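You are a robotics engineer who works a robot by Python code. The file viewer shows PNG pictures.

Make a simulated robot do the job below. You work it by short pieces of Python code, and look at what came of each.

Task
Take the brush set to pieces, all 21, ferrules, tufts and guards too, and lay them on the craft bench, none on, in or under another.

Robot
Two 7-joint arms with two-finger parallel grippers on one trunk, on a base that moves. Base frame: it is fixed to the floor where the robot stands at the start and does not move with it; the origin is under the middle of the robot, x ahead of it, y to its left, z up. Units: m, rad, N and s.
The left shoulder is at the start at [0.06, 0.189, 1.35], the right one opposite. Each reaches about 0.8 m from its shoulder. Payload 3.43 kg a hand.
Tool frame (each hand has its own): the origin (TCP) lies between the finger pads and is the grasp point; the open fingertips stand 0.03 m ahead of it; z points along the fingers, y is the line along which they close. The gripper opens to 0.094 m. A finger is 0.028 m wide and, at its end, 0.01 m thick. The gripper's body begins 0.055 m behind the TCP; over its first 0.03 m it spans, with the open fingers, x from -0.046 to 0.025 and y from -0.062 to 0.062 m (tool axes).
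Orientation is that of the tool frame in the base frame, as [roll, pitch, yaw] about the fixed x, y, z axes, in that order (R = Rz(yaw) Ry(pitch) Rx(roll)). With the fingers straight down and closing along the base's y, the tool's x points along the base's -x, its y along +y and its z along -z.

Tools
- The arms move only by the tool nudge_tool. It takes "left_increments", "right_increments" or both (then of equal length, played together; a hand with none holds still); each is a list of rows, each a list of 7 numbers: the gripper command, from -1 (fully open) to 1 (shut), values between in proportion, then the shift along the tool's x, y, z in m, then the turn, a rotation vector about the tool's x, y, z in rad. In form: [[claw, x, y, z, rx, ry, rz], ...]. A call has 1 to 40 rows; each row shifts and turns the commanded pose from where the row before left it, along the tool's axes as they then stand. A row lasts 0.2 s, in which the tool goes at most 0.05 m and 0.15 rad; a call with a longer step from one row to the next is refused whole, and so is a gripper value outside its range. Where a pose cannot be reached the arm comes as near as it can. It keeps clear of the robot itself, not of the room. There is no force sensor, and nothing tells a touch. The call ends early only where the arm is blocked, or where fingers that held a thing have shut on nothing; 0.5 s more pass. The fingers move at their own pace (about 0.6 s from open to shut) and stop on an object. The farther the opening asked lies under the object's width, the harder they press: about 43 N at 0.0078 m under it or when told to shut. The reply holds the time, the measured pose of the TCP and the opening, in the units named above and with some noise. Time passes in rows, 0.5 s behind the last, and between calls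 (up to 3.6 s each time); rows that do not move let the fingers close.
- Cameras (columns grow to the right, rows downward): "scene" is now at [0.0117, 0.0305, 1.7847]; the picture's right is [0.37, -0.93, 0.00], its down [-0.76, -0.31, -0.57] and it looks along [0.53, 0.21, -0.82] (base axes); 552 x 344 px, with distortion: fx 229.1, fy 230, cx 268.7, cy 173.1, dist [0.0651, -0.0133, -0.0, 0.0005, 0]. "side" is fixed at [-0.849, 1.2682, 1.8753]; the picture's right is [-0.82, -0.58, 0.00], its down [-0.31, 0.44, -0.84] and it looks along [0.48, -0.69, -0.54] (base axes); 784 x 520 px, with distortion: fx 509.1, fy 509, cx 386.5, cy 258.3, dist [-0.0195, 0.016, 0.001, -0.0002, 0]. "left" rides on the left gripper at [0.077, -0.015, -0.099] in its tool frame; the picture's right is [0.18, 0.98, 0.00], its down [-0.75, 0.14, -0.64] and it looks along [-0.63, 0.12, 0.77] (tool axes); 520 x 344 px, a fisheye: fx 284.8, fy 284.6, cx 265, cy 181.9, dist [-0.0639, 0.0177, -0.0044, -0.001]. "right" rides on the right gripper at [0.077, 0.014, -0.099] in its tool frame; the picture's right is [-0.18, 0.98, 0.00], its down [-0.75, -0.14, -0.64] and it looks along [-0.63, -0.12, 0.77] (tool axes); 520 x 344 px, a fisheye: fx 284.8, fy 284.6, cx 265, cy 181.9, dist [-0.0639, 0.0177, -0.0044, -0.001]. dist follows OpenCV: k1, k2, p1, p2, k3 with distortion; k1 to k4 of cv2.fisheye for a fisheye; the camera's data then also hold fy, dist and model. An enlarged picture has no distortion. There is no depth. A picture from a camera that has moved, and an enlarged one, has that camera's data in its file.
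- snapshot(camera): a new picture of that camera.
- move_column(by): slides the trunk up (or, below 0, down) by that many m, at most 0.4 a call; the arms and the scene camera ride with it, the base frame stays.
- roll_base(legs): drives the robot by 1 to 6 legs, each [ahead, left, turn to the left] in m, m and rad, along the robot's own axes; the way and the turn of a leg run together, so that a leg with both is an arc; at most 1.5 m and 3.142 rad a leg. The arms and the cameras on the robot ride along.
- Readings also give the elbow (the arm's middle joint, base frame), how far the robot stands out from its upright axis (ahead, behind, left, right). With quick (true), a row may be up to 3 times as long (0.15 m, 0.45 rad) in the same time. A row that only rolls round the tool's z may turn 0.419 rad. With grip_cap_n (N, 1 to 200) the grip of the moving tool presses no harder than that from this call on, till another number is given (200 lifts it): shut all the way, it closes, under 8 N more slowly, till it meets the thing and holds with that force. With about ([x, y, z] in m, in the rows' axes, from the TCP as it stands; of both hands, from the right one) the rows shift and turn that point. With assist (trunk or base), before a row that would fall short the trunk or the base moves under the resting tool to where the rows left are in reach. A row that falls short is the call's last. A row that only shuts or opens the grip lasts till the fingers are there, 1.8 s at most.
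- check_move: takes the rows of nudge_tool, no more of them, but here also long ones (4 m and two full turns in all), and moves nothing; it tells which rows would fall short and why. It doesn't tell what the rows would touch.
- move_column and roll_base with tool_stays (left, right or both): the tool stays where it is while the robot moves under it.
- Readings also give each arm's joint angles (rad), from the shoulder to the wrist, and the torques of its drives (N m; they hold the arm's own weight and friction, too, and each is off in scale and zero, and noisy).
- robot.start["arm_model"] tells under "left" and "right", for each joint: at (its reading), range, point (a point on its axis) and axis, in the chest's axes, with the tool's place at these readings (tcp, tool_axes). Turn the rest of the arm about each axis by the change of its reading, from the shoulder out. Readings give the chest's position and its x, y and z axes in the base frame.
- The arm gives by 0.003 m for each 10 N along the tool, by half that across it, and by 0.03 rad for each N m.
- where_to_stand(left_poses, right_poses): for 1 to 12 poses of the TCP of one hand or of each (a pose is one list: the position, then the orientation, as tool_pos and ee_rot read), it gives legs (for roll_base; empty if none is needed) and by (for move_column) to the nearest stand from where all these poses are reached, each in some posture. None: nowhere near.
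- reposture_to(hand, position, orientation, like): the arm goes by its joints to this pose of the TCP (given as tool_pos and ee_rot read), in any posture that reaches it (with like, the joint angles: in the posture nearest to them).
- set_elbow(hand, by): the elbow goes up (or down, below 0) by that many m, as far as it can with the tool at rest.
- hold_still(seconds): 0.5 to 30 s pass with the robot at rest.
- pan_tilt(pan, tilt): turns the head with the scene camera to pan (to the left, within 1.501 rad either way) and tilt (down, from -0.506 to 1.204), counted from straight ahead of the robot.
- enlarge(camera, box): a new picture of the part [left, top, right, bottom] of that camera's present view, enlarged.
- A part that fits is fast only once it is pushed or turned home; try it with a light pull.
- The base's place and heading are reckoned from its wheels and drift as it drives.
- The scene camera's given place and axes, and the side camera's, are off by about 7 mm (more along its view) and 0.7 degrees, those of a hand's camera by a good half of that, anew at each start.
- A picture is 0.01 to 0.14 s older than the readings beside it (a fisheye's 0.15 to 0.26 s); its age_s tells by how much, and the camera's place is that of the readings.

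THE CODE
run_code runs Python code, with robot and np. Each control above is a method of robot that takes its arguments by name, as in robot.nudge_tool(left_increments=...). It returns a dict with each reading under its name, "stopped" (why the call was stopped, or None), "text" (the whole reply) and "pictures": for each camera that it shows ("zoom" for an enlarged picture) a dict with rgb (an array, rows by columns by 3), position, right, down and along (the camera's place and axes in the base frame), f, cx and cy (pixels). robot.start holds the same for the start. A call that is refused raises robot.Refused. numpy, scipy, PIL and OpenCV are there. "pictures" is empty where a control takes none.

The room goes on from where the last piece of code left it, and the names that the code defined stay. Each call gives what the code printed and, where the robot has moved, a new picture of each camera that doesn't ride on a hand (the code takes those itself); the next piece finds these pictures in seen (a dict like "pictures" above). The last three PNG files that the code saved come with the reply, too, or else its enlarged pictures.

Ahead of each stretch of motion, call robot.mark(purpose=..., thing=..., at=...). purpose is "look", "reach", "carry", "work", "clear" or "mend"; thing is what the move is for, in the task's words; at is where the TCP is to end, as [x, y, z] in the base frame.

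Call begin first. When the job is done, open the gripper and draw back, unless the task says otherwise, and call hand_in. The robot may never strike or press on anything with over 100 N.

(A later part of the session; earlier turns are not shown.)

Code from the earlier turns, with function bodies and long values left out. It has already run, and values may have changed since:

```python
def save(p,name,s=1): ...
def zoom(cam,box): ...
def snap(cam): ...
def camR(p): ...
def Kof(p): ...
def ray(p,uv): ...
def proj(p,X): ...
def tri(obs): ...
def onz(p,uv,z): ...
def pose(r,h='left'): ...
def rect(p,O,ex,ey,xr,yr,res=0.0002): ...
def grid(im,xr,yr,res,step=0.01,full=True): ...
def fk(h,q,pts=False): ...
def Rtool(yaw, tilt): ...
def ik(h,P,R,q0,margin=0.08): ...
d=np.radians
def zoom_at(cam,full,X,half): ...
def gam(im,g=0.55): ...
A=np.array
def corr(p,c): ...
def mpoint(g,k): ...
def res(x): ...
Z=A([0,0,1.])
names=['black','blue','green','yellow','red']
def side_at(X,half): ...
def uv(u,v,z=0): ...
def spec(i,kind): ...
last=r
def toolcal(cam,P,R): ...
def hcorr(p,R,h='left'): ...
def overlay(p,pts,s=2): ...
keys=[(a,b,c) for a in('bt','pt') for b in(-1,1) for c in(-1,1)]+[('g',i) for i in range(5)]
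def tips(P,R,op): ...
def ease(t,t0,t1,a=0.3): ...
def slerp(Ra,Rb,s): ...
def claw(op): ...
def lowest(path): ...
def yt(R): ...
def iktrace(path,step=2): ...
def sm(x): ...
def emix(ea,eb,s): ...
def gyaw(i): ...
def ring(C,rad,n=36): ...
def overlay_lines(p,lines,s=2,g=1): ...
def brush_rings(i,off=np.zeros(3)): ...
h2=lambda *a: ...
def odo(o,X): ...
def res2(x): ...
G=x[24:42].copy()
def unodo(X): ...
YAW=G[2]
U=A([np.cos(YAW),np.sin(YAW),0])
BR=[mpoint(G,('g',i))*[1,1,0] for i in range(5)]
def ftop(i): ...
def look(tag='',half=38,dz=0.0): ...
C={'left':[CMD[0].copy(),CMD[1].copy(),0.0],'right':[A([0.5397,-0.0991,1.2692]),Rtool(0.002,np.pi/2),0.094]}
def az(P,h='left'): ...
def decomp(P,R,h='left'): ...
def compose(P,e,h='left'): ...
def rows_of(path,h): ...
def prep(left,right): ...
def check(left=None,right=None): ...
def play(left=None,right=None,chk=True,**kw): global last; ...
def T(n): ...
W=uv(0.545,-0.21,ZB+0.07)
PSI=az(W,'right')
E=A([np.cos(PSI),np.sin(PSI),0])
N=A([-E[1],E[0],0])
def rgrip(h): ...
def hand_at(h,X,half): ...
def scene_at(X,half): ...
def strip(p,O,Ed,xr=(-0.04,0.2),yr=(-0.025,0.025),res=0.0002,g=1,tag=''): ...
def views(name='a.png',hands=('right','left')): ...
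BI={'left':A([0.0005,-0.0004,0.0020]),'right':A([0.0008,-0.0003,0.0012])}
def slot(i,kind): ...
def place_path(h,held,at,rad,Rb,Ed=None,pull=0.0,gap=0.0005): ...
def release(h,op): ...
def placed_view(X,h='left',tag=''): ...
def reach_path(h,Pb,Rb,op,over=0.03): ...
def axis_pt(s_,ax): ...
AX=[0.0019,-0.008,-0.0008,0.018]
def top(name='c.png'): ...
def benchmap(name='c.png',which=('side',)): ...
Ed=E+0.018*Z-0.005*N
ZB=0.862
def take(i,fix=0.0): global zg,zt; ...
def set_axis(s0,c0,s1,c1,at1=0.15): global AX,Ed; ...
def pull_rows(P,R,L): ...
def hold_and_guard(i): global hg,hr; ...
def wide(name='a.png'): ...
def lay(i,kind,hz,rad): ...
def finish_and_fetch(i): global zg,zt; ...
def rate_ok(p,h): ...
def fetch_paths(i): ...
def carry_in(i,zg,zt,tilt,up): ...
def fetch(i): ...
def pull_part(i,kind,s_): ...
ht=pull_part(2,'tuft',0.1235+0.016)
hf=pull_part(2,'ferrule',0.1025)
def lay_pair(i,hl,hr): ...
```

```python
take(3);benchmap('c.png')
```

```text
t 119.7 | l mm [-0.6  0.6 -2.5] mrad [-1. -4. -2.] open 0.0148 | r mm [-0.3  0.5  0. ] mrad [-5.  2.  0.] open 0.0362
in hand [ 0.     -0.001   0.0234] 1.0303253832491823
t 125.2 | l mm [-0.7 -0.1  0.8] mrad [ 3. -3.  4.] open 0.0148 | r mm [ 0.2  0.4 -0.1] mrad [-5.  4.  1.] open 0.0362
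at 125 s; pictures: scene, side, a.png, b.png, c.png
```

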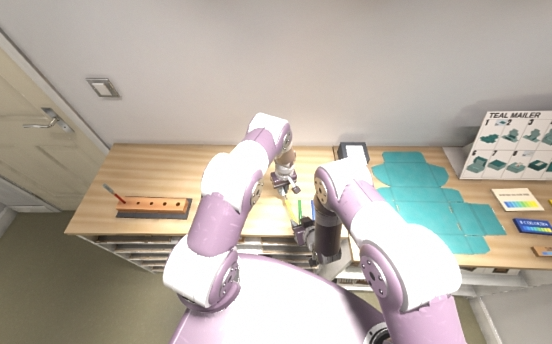

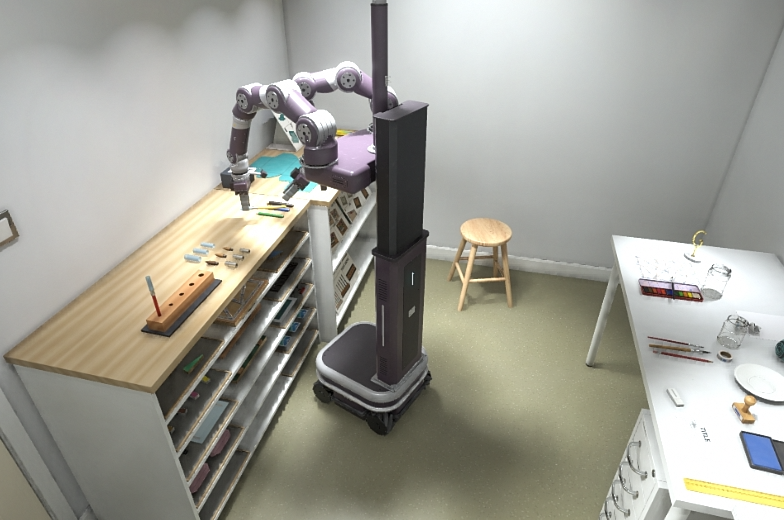

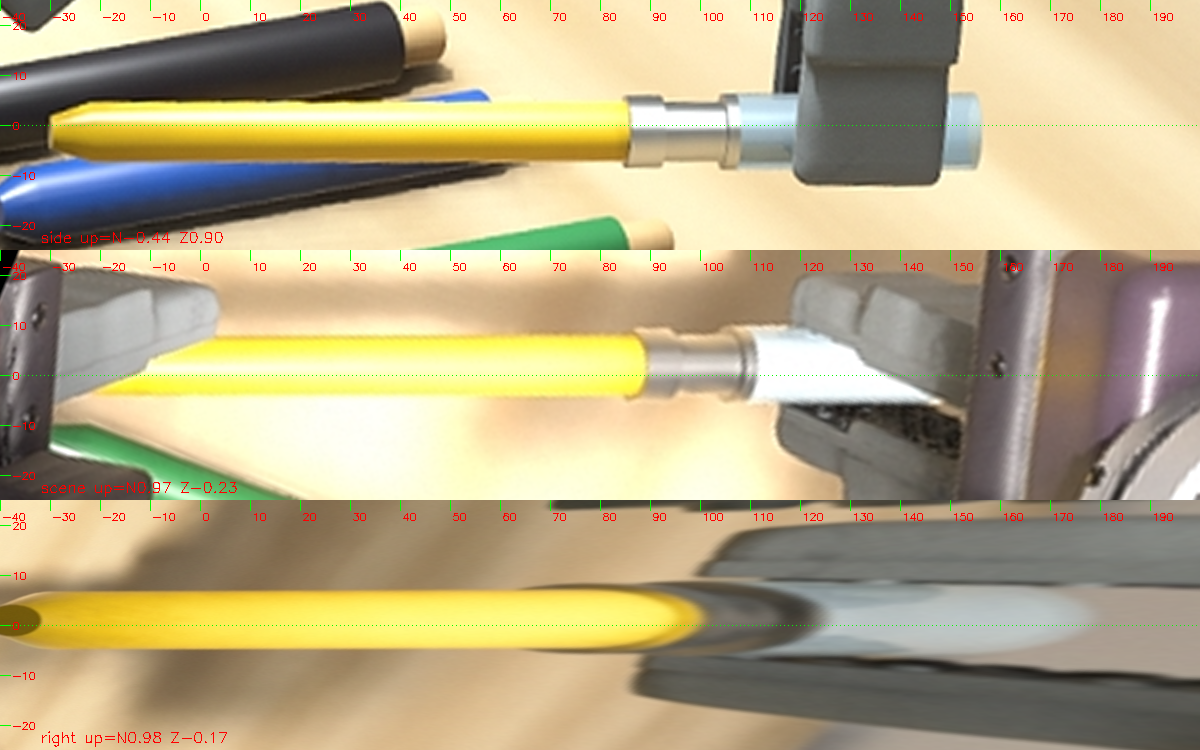

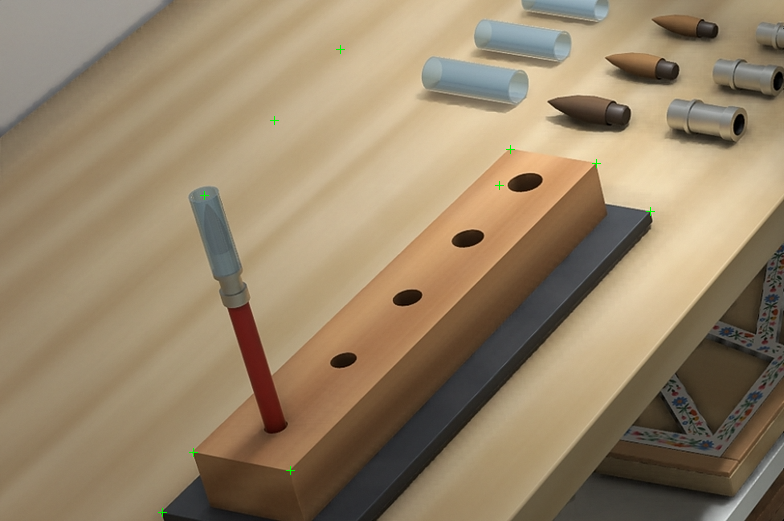

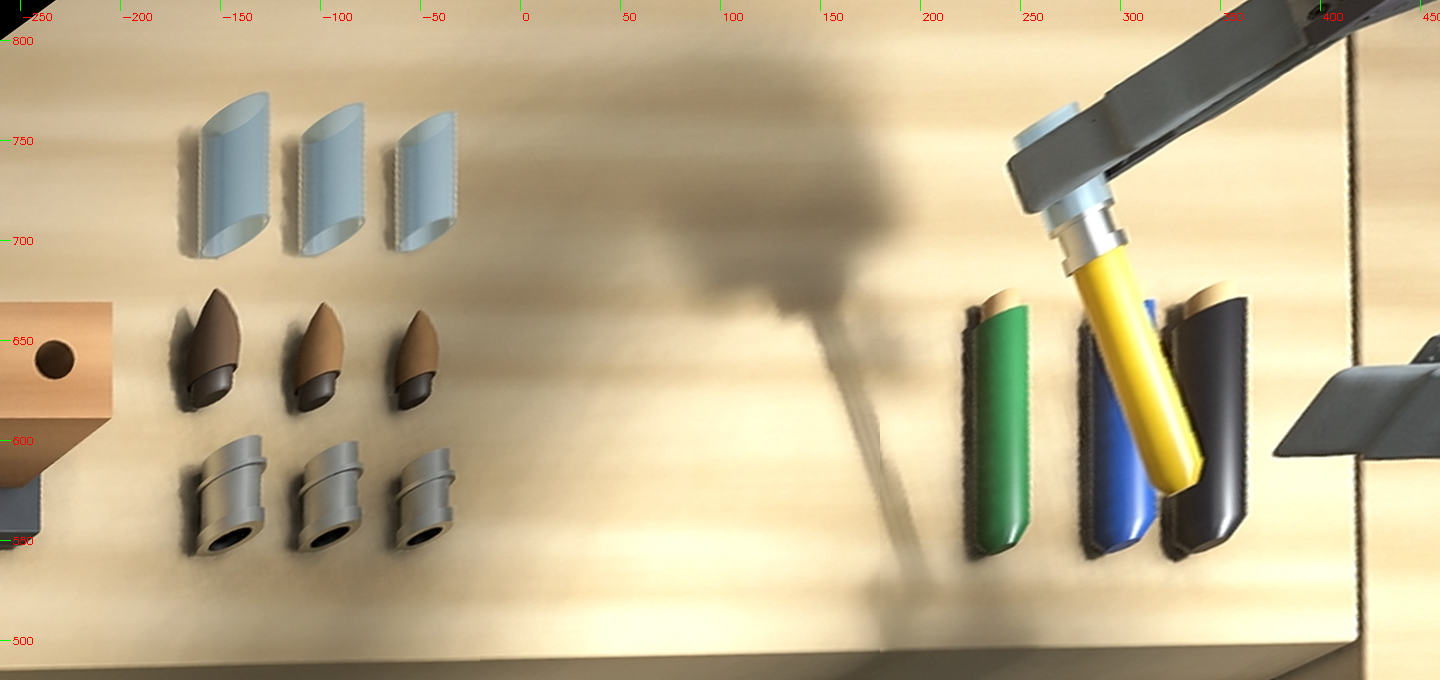

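```python
set_axis(-1.2,1.5,-1.1,1.5)
hold_and_guard(3);wide()
```

```text
[np.float64(0.0013915522155998966), np.float64(0.0001986697762805566), np.float64(-0.001853018916817828), np.float64(0.000837868186922345)]
t 126.9 | l mm [0.5 1.  0.4] mrad [ 4. -4.  2.] open 0.0148 | r mm [ 0.7 -1.9  0.3] mrad [-6.  3. -1.] open 0.0101
hg 0.02504764361584866 hr 0.008719679453433327
t 128.8 | l mm [-0.9  0.5 -0.1] mrad [ 3. -3.  4.] open 0.0148 | r mm [ 0.5 -1.8  0.3] mrad [-6.  3. -1.] open 0.0101
at 129 s; pictures: scene, side, a.png
```

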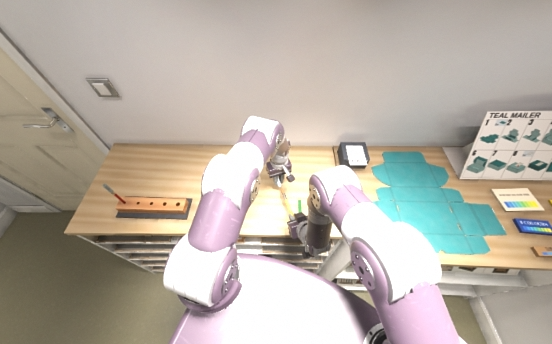

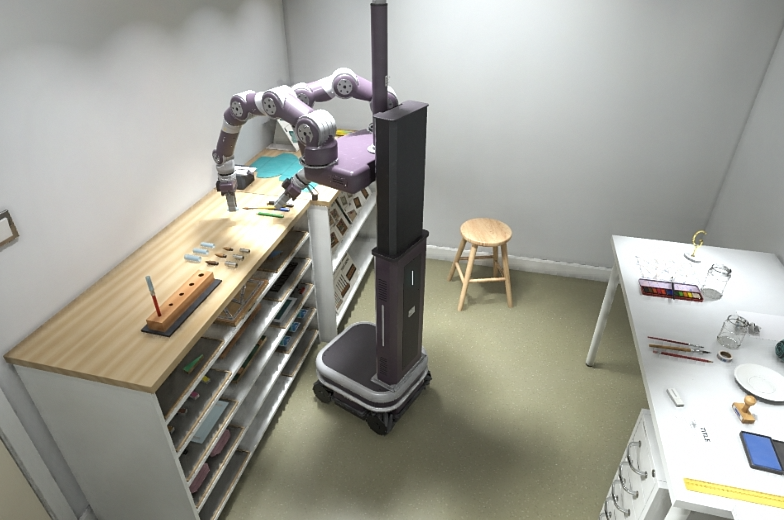

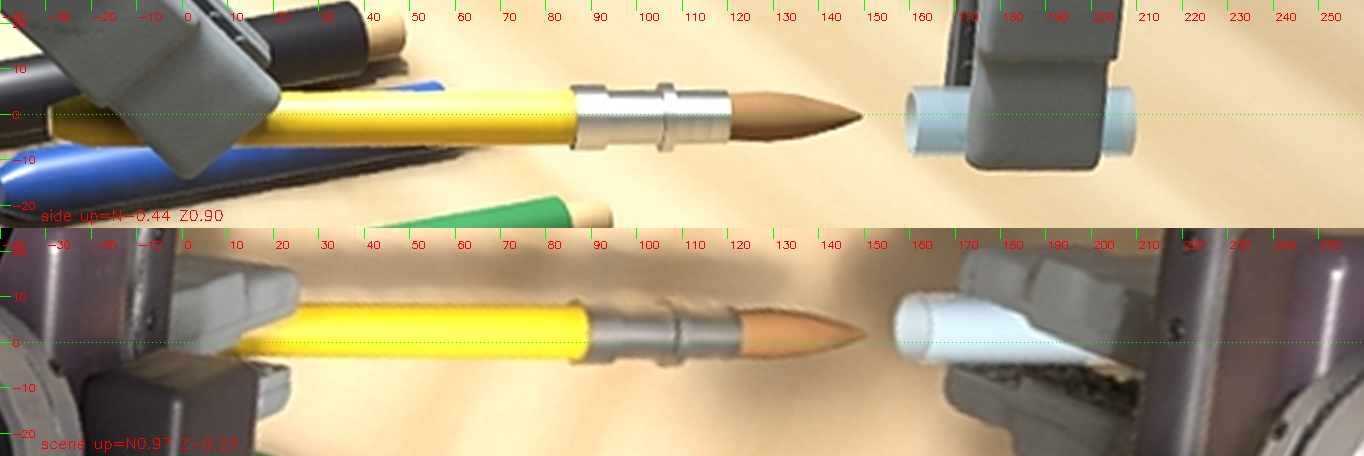

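```python
save(lay(3,'guard',hg-0.0005,0.0077),'b.png');set_axis(-0.9,1.9,-0.3,1.2);ht=pull_part(3,'tuft',0.120+0.0158);wide()
```

```text
t 130.6 | l mm [0.  2.  0.3] mrad [-1.  2.  5.] open 0.0148 | r mm [ 0.3 -1.7  0.4] mrad [-6.  3. -1.] open 0.0101
t 131.8 | l mm [-0.4  0.8  0.5] mrad [-2.  3.  5.] open 0.0260 | r mm [ 0.7 -1.6  0.2] mrad [-6.  3. -1.] open 0.0101
gap 0.0008 tq -16.52 -17.4
[np.float64(0.001947395698367453), np.float64(-0.004249805649131901), np.float64(-0.0012479398807981339), np.float64(0.002366761682646627)]
t 135.4 | l mm [ 0.1  1.4 -0.2] mrad [-6.  0.  3.] open 0.0101 | r mm [ 0.4 -1.4  0.2] mrad [-5.  5.  9.] open 0.0101
hz 0.02263621961407167 s 0.1364270766293663
t 136.7 | l mm [-0.8  1.5 -0.8] mrad [-5.  2.  3.] open 0.0101 | r mm [ 0.7 -1.8  0.2] mrad [-7.  5.  0.] open 0.0101
at 137 s; pictures: scene, side, b.png, a.png
```

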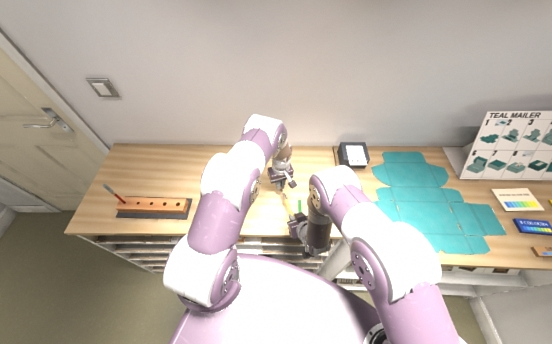

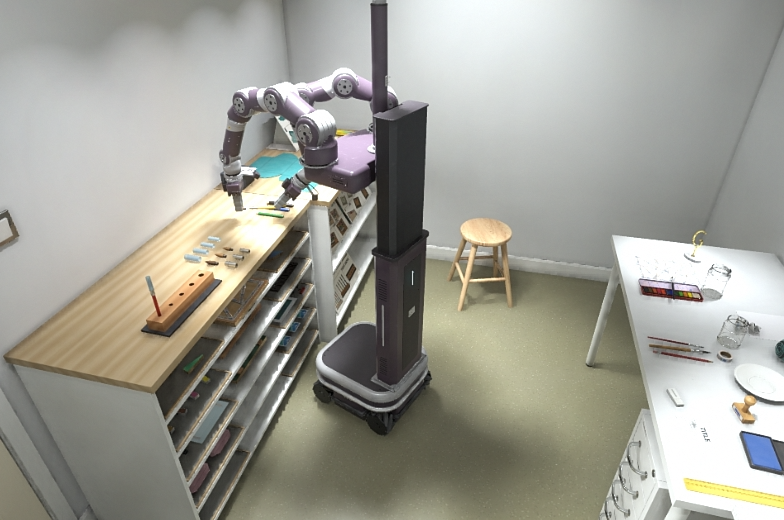

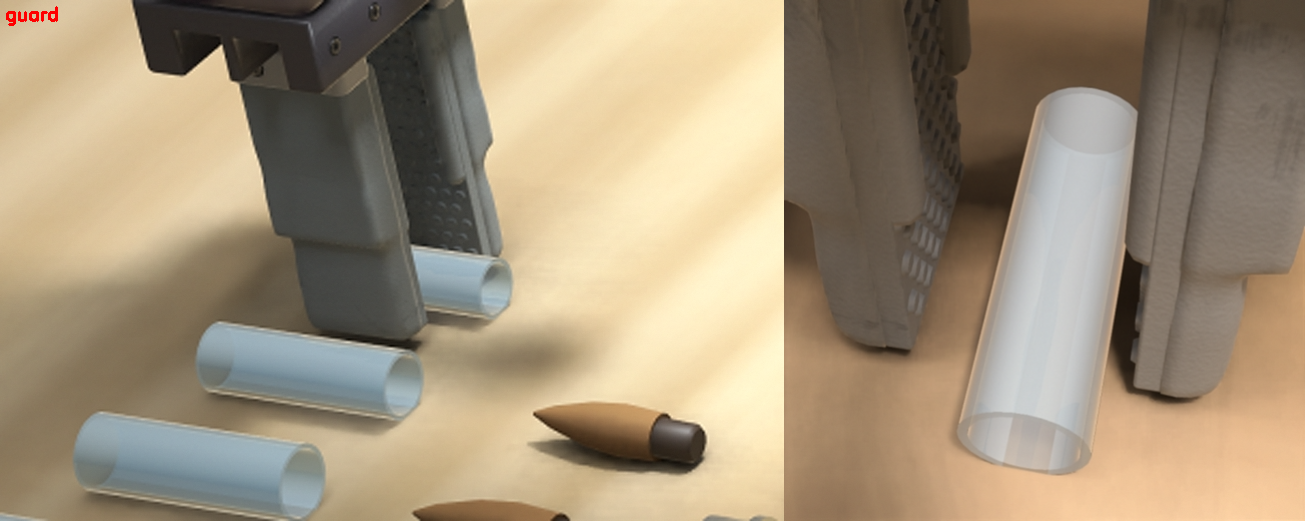

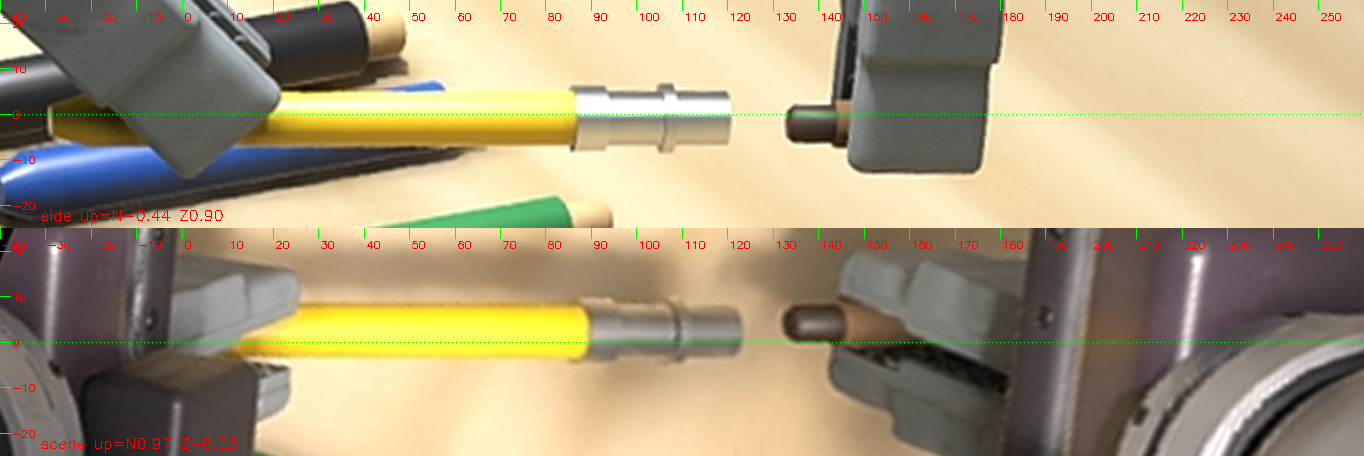

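```python
BI['left']=A([0.0002,0.0004,0.0005])
save(lay(3,'tuft',ht+0.0005,0.0054),'b.png');set_axis(-0.9,1.8,-0.9,1.8);hf=pull_part(3,'ferrule',0.1012);wide()
```

```text
t 138.6 | l mm [-1.3  1.1  0.3] mrad [-1. -2.  6.] open 0.0101 | r mm [ 0.5 -1.5  0.3] mrad [-7.  5.  0.] open 0.0101
t 139.2 | l mm [-1.2  1.6  0.1] mrad [-1. -2.  6.] open 0.0221 | r mm [ 0.6 -1.5  0.2] mrad [-7.  5.  0.] open 0.0101
gap 0.0019637803859283293 tq -15.69 -15.28
[np.float64(0.0018307851775071265), np.float64(0.0), np.float64(-0.0013049494687742936), np.float64(0.0)]
t 142.7 | l mm [ 0.3 -0.1  0.6] mrad [-6.  0.  1.] open 0.0144 | r mm [ 0.7 -1.8  0.2] mrad [-6.  6.  1.] open 0.0101
hz 0.023601580163450896 s 0.10096144932809699
t 144.2 | l mm [-1.4  0.2 -0.2] mrad [-5. -1.  1.] open 0.0143 | r mm [ 0.6 -1.8  0.3] mrad [-6.  6.  2.] open 0.0101
at 144 s; pictures: scene, side, b.png, a.png
```

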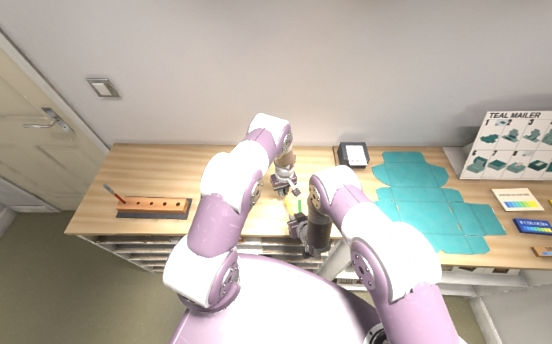

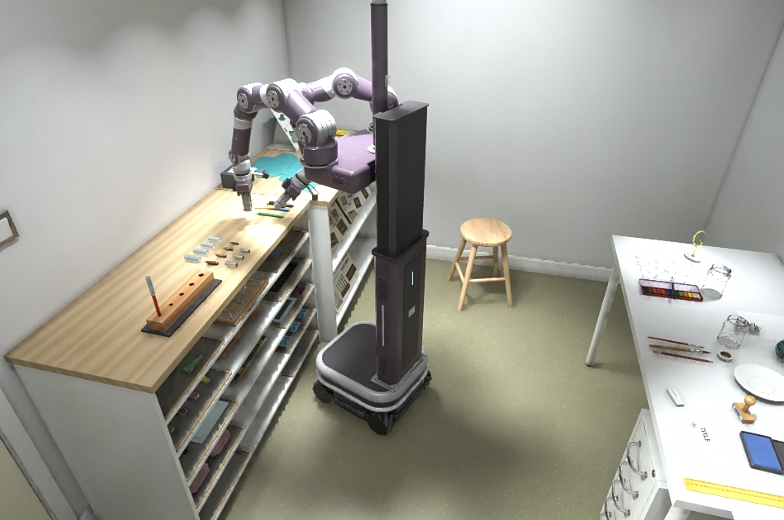

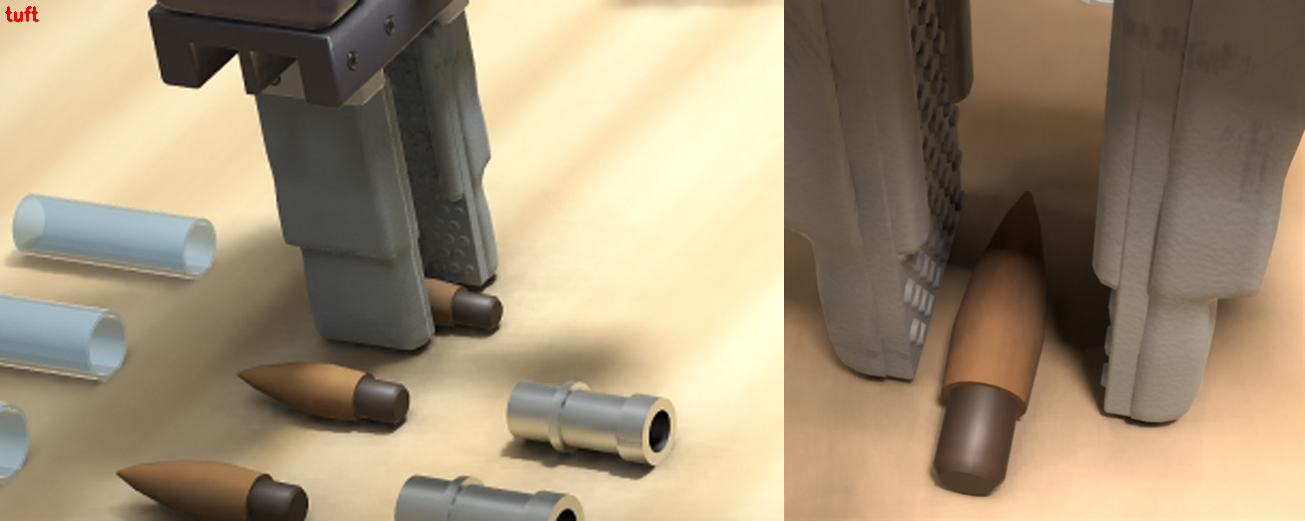

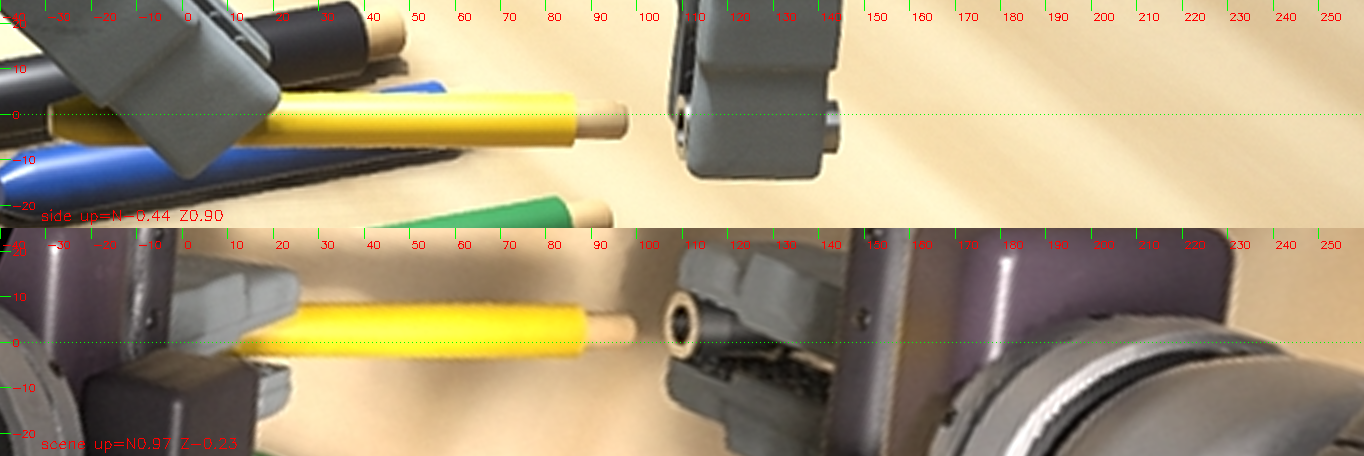

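```python
from scipy.spatial import cKDTree
def boxpts(lo,hi,st=0.008):
    g=[np.linspace(a,b,max(2,int((b-a)/st)+1)) for a,b in zip(lo,hi)];return np.stack(np.meshgrid(*g),-1).reshape(-1,3)
HP=np.vstack([boxpts([-.014,-.03,-.055],[.014,.03,.03]),boxpts([-.027,-.065,-.115],[.027,.065,-.055]),boxpts([-.05,-.025,-.11],[-.02,.025,-.055]),boxpts([-.047,-.05,-.25],[.047,.05,-.115]),boxpts([.055,-.042,-.14],[.112,.006,-.088])])
def hand_gap(lp,rp):
    n=max(len(lp),len(rp));g=[]
    for k in range(n):
        a=lp[min(k,len(lp)-1)];b=rp[min(k,len(rp)-1)]
        g.append(cKDTree(HP@a[1].T+a[0]).query(HP@b[1].T+b[0])[0].min())
    return np.round(g,3)
def slot(i,kind):
    if kind=='handle': return uv(0.575,[-0.345,-0.297,-0.249,-0.196,-0.152][i])
    return uv({'guard':0.73,'tuft':0.648,'ferrule':0.572}[kind],0.15-0.05*i)
for j in (3,4):
    lp=place_path('left',A([0,0,hf]),slot(j,'ferrule'),0.007,Rtool(YAW,d(90)))
    rp=[tuple(C['right'])]*2+place_path('right',rgrip(hr),slot(j,'handle'),0.006,Rtool(YAW,d(45)),gap=0.003)
    g=hand_gap(lp,rp);print(j,g,hand_gap(lp,rp[:1]))
    if j==3: assert g.min()>0.025
save(lay_pair(3,hf,hr-0.001),'a.png');fetch(4)
```

```text
3 [0.03  0.023 0.033 0.052 0.06  0.065 0.065 0.065 0.065] [0.03  0.023 0.037 0.065 0.101 0.106 0.106 0.106 0.106]
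Traceback (most recent call last):
  File "code46", line 18, in <module>
    if j==3: assert g.min()>0.025
                    ^^^^^^^^^^^^^
AssertionError
at 144 s; pictures: none, as the robot has not moved
```

```python
def ferrule_path(i,hl):
    rad=(0.018-0.002*i)/2+0.0016;Rb=Rtool(YAW,d(90));gap=max(0.0008,0.029-hl+0.002-rad)
    Pa,Ra,_=C['left'];Pb=slot(i,'ferrule')+Z*(ZB+rad+gap)-Rb@A([-0.004+0.001*i,0,hl])-BI['left'];D=Pb-Pa
    return [(Pa+N*(D@N)*ease(t,0,1.3)+E*(D@E)*ease(t,0.5,1.5)+Z*D[2]*ease(t,0.5,2.0,0.5),slerp(Ra,Rb,ease(t,0,1.3)),0.0) for t in T(10)]
def handle_path(i,hr):
    dh=0.018-0.002*i
    return place_path('right',rgrip(hr),slot(i,'handle'),dh/2,Rtool(YAW,d(45)+AX[3]+0.012),gap=max(0.001,hr+0.0015-dh/2))
def lay_pair(i,hl,hr):
    dh=0.018-0.002*i;lp=ferrule_path(i,hl);rp=[tuple(C['right'])]*3+handle_path(i,hr)
    g=hand_gap(lp,rp);print(g);assert g.min()>0.025
    robot.mark(purpose='carry',thing='ferrule and handle of the %s brush'%names[i],at=list(lp[-1][0]))
    play(lp,rp);print(last['left_joint torques'][1],last['right_joint torques'][1])
    robot.mark(purpose='clear',thing='ferrule and handle of the %s brush'%names[i],at=list(lp[-1][0]))
    play([(lp[-1][0],lp[-1][1],dh+0.013)],[(rp[-1][0],rp[-1][1],dh+0.010)],chk=False);print(last['left_joint torques'][1],last['right_joint torques'][1])
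    return np.vstack([placed_view(slot(i,'ferrule')+Z*(ZB+0.01)),placed_view(slot(i,'handle')+U*0.02+Z*(ZB+0.01),'right')])
print(hand_gap(ferrule_path(4,hf),[tuple(C['right'])]),hand_gap(ferrule_path(4,hf),[tuple(C['right'])]*3+handle_path(4,hr)))
save(lay_pair(3,hf,hr-0.001),'a.png');fetch(4)
```

```text
[0.031 0.029 0.029 0.041 0.055 0.067 0.063 0.059 0.058 0.058] [0.031 0.029 0.029 0.033 0.02  0.007 0.003 0.002 0.002 0.003]
[0.031 0.029 0.042 0.056 0.077 0.07  0.065 0.065 0.065 0.065]
t 146.4 | l mm [-0.3 -0.   0.1] mrad [-2. -1.  7.] open 0.0143 | r mm [ 0.8 -0.2  0.6] mrad [-1.  6. -3.] open 0.0101
-12.93 -14.9
t 147.1 | l mm [ 0.   0.4 -0.1] mrad [-5. -1.  7.] open 0.0252 | r mm [ 1.  -0.1 -0.1] mrad [ 1. -1. -3.] open 0.0220
-13.36 -14.88
t 152.7 | l mm [-2.4 -0.6 -0.9] mrad [-4. -4. -1.] open 0.0322 | r mm [ 0.4  0.1 -0.7] mrad [-3.  1. -1.] open 0.0341
[1.457, 1.354, 0.721, 0.77, -0.367, -1.293, 0.112]
brush in tool [-0.     -0.002   0.0253]
at 153 s; pictures: scene, side, a.png, b.png, c.png
```

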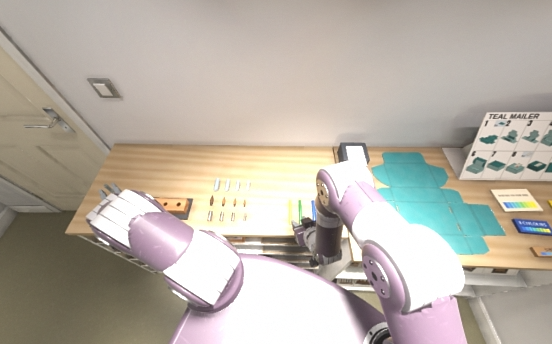

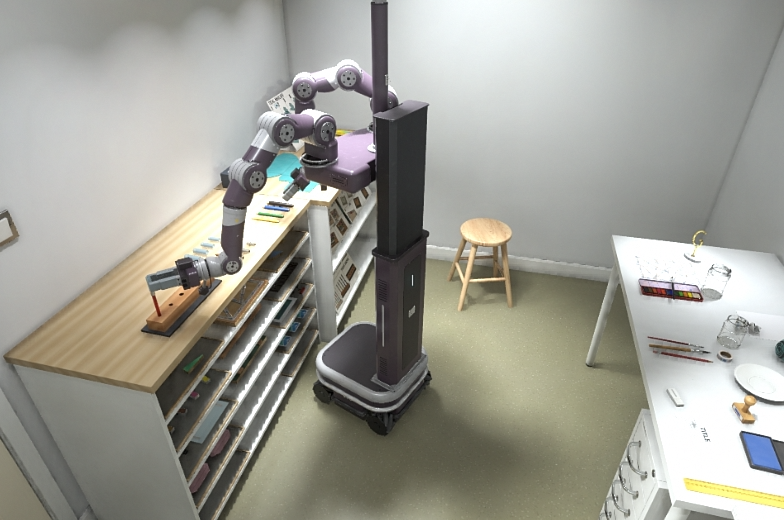

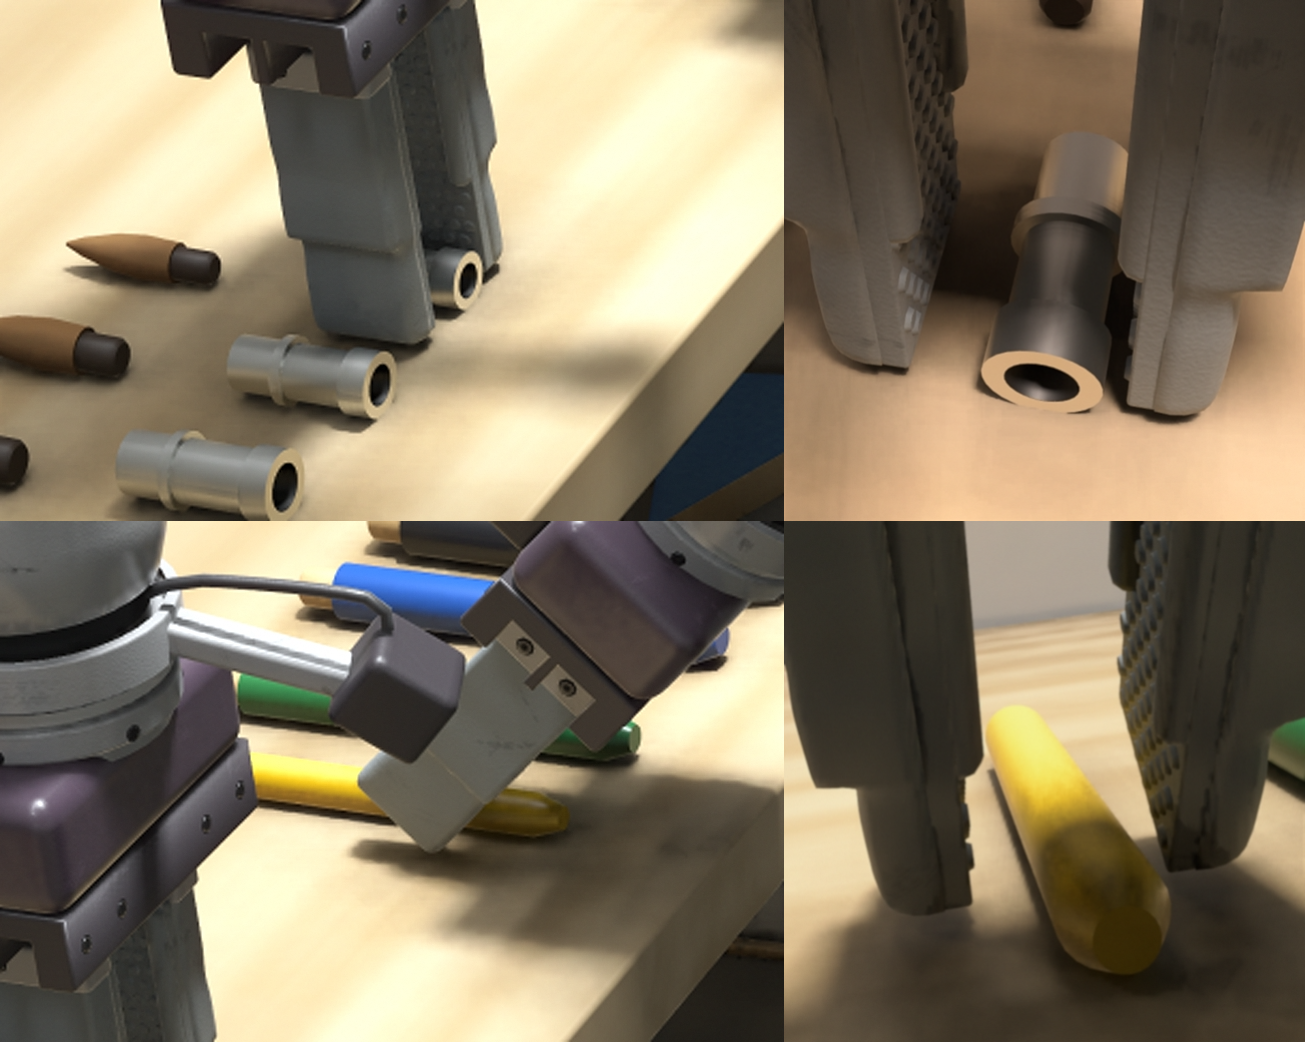

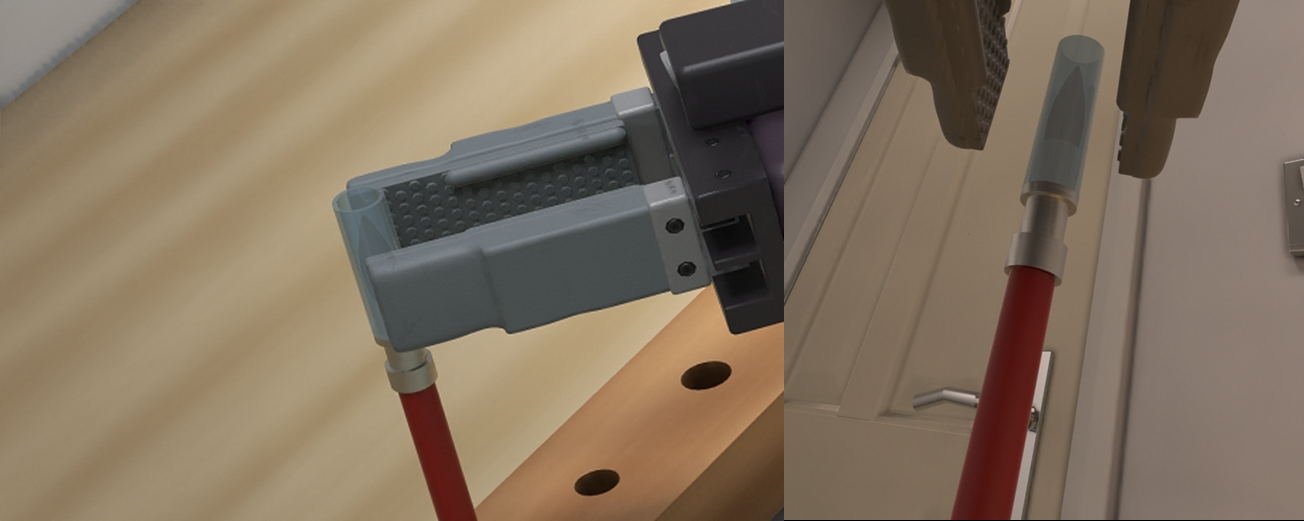

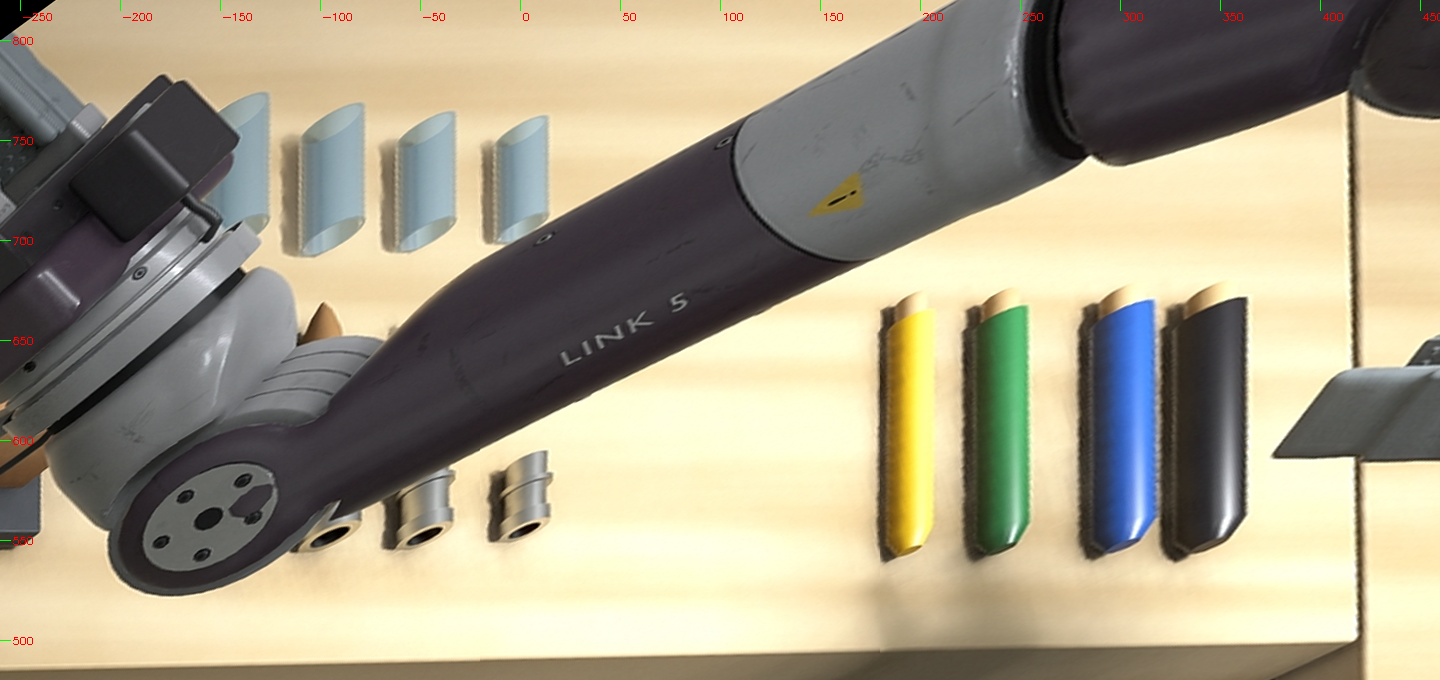

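```python
P,R,o_=C['left'];P=P+R@A([0,-0.0015,0.0028])
play([(P,R,o_),(P,R,0.0)],chk=False);assert abs(last['left_opening']-0.0134)<0.003
Pm,Rm=pose(last);X=(BR[4]+Z*Pm[2]-Pm)@Rm;zg=Pm[2]+Rm[2,2]*X[2];zt=X[2];print(X,zg)
lp=carry_in(4,zg+0.002,zt+0.0025,d(0.7),0.043);print(hand_gap(lp,[tuple(C['right'])]).min())
robot.mark(purpose='carry',thing='red brush',at=list(lp[-1][0]))
play(lp);views('a.png',('right',))
save(overlay(side_at(BR[2]+Z*0.93,65),[mpoint(G,k) for k in keys[:8]],1),'b.png')
```

```text
t 154.1 | l mm [-1.9 -1.9 -0.4] mrad [-1. -1.  0.] open 0.0126 | r mm [ 0.4  0.  -0.7] mrad [-3.  1. -1.] open 0.0341
[-0.      0.0004  0.0234] 1.0272903356504386
0.071
t 159.2 | l mm [ 0.1 -0.6  1.1] mrad [-8. -5.  4.] open 0.0126 | r mm [ 0.9 -0.3 -0.8] mrad [-2.  2.  0.] open 0.0341
at 159 s; pictures: scene, side, a.png, b.png
```

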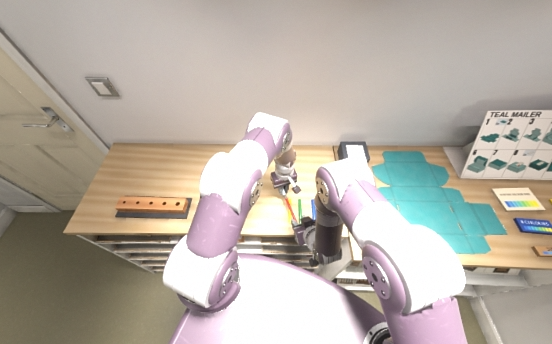

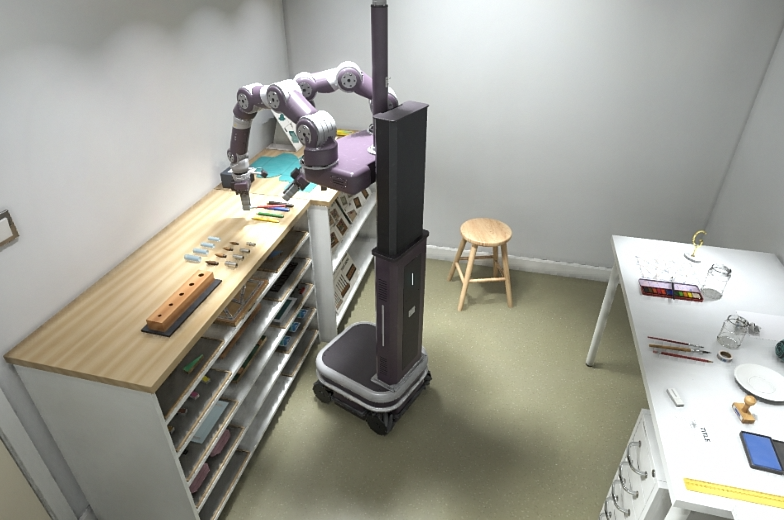

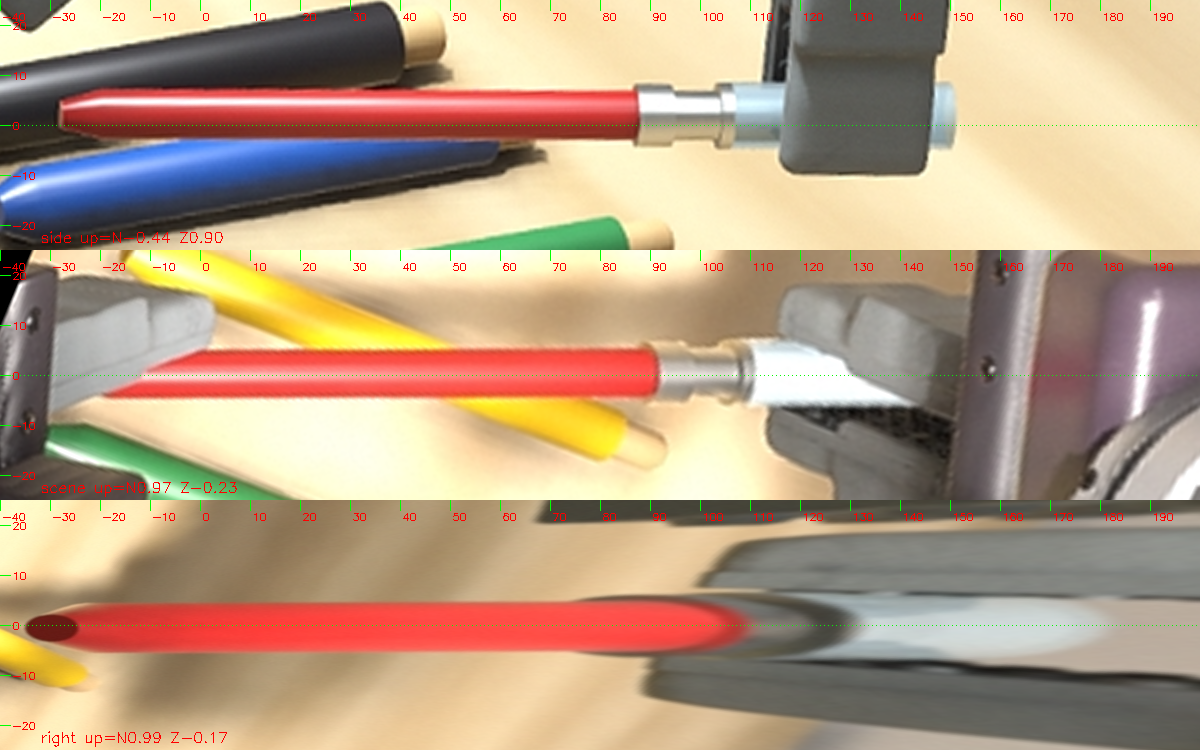

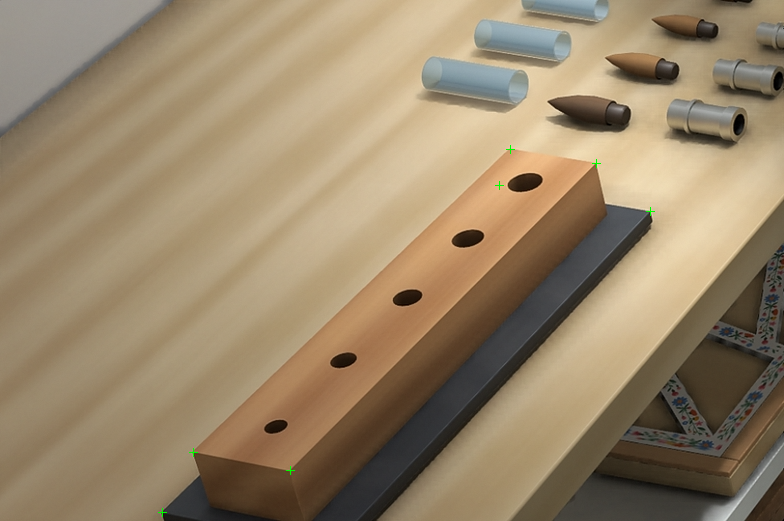

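```python
set_axis(2.5,0.0,1.9,0.3)
hold_and_guard(4);wide()
```

```text
[np.float64(0.0007450116610520862), np.float64(0.0011401917595231926), np.float64(0.0019420057009587979), np.float64(-0.0038870173620108852)]
t 160.8 | l mm [-0.  -0.2  0.8] mrad [-6. -6.  2.] open 0.0126 | r mm [ 0.5  0.9 -0.6] mrad [-2.  4.  3.] open 0.0078
hg 0.02326164748663861 hr 0.009693926507585271
t 162.7 | l mm [-1.1  1.7  1.9] mrad [-5. -4.  5.] open 0.0126 | r mm [ 0.4 -1.4  0.7] mrad [-2.  4.  3.] open 0.0078
at 163 s; pictures: scene, side, a.png
```

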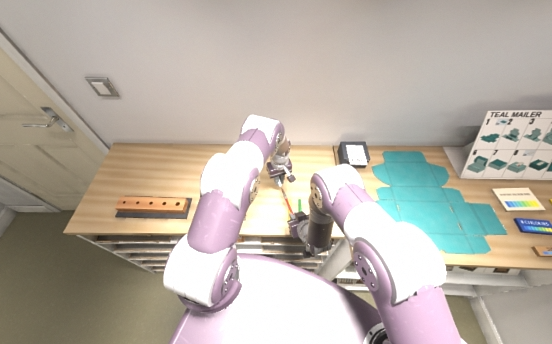

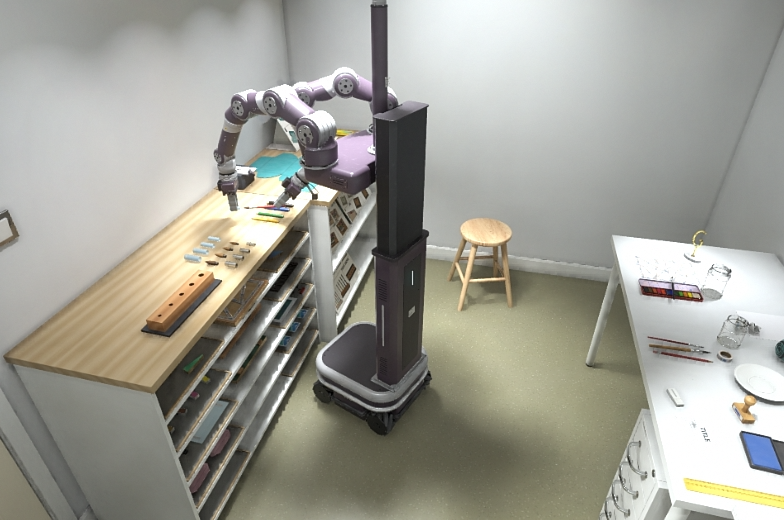

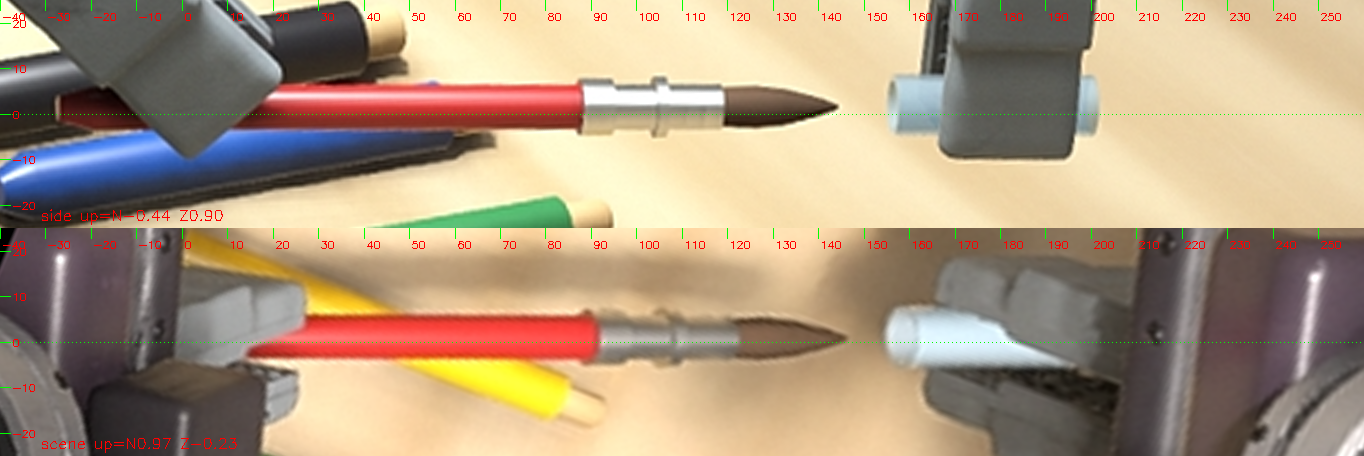

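```python
save(lay(4,'guard',hg,0.0067),'b.png');set_axis(1.6,0.6,1.7,0.3);ht=pull_part(4,'tuft',0.1185+0.0162);wide()
```

```text
t 164.3 | l mm [-0.2  0.5 -0.4] mrad [ 3. -4.  8.] open 0.0126 | r mm [ 0.6 -1.1  0.7] mrad [-2.  4.  3.] open 0.0078
t 164.9 | l mm [-0.2  0.9 -0.7] mrad [-1. -1. -1.] open 0.0246 | r mm [ 0.6 -1.2  0.6] mrad [-2.  4.  3.] open 0.0078
gap 0.0008 tq -17.67 -17.46
[np.float64(0.0011764705882352944), np.float64(-0.0021335406409259757), np.float64(0.0011529411764705886), np.float64(-0.0003023235726008477)]
t 168.2 | l mm [-1.7  1.   0.2] mrad [-7. -1.  2.] open 0.0083 | r mm [ 0.1 -1.5  0.6] mrad [-3.  4.  8.] open 0.0078
hz 0.023692602927799747 s 0.13364453757986286
t 169.7 | l mm [-0.6  2.5 -0.7] mrad [-7. -1.  2.] open 0.0082 | r mm [ 0.5 -1.4  0.7] mrad [-3.  3.  0.] open 0.0078
at 170 s; pictures: scene, side, b.png, a.png
```

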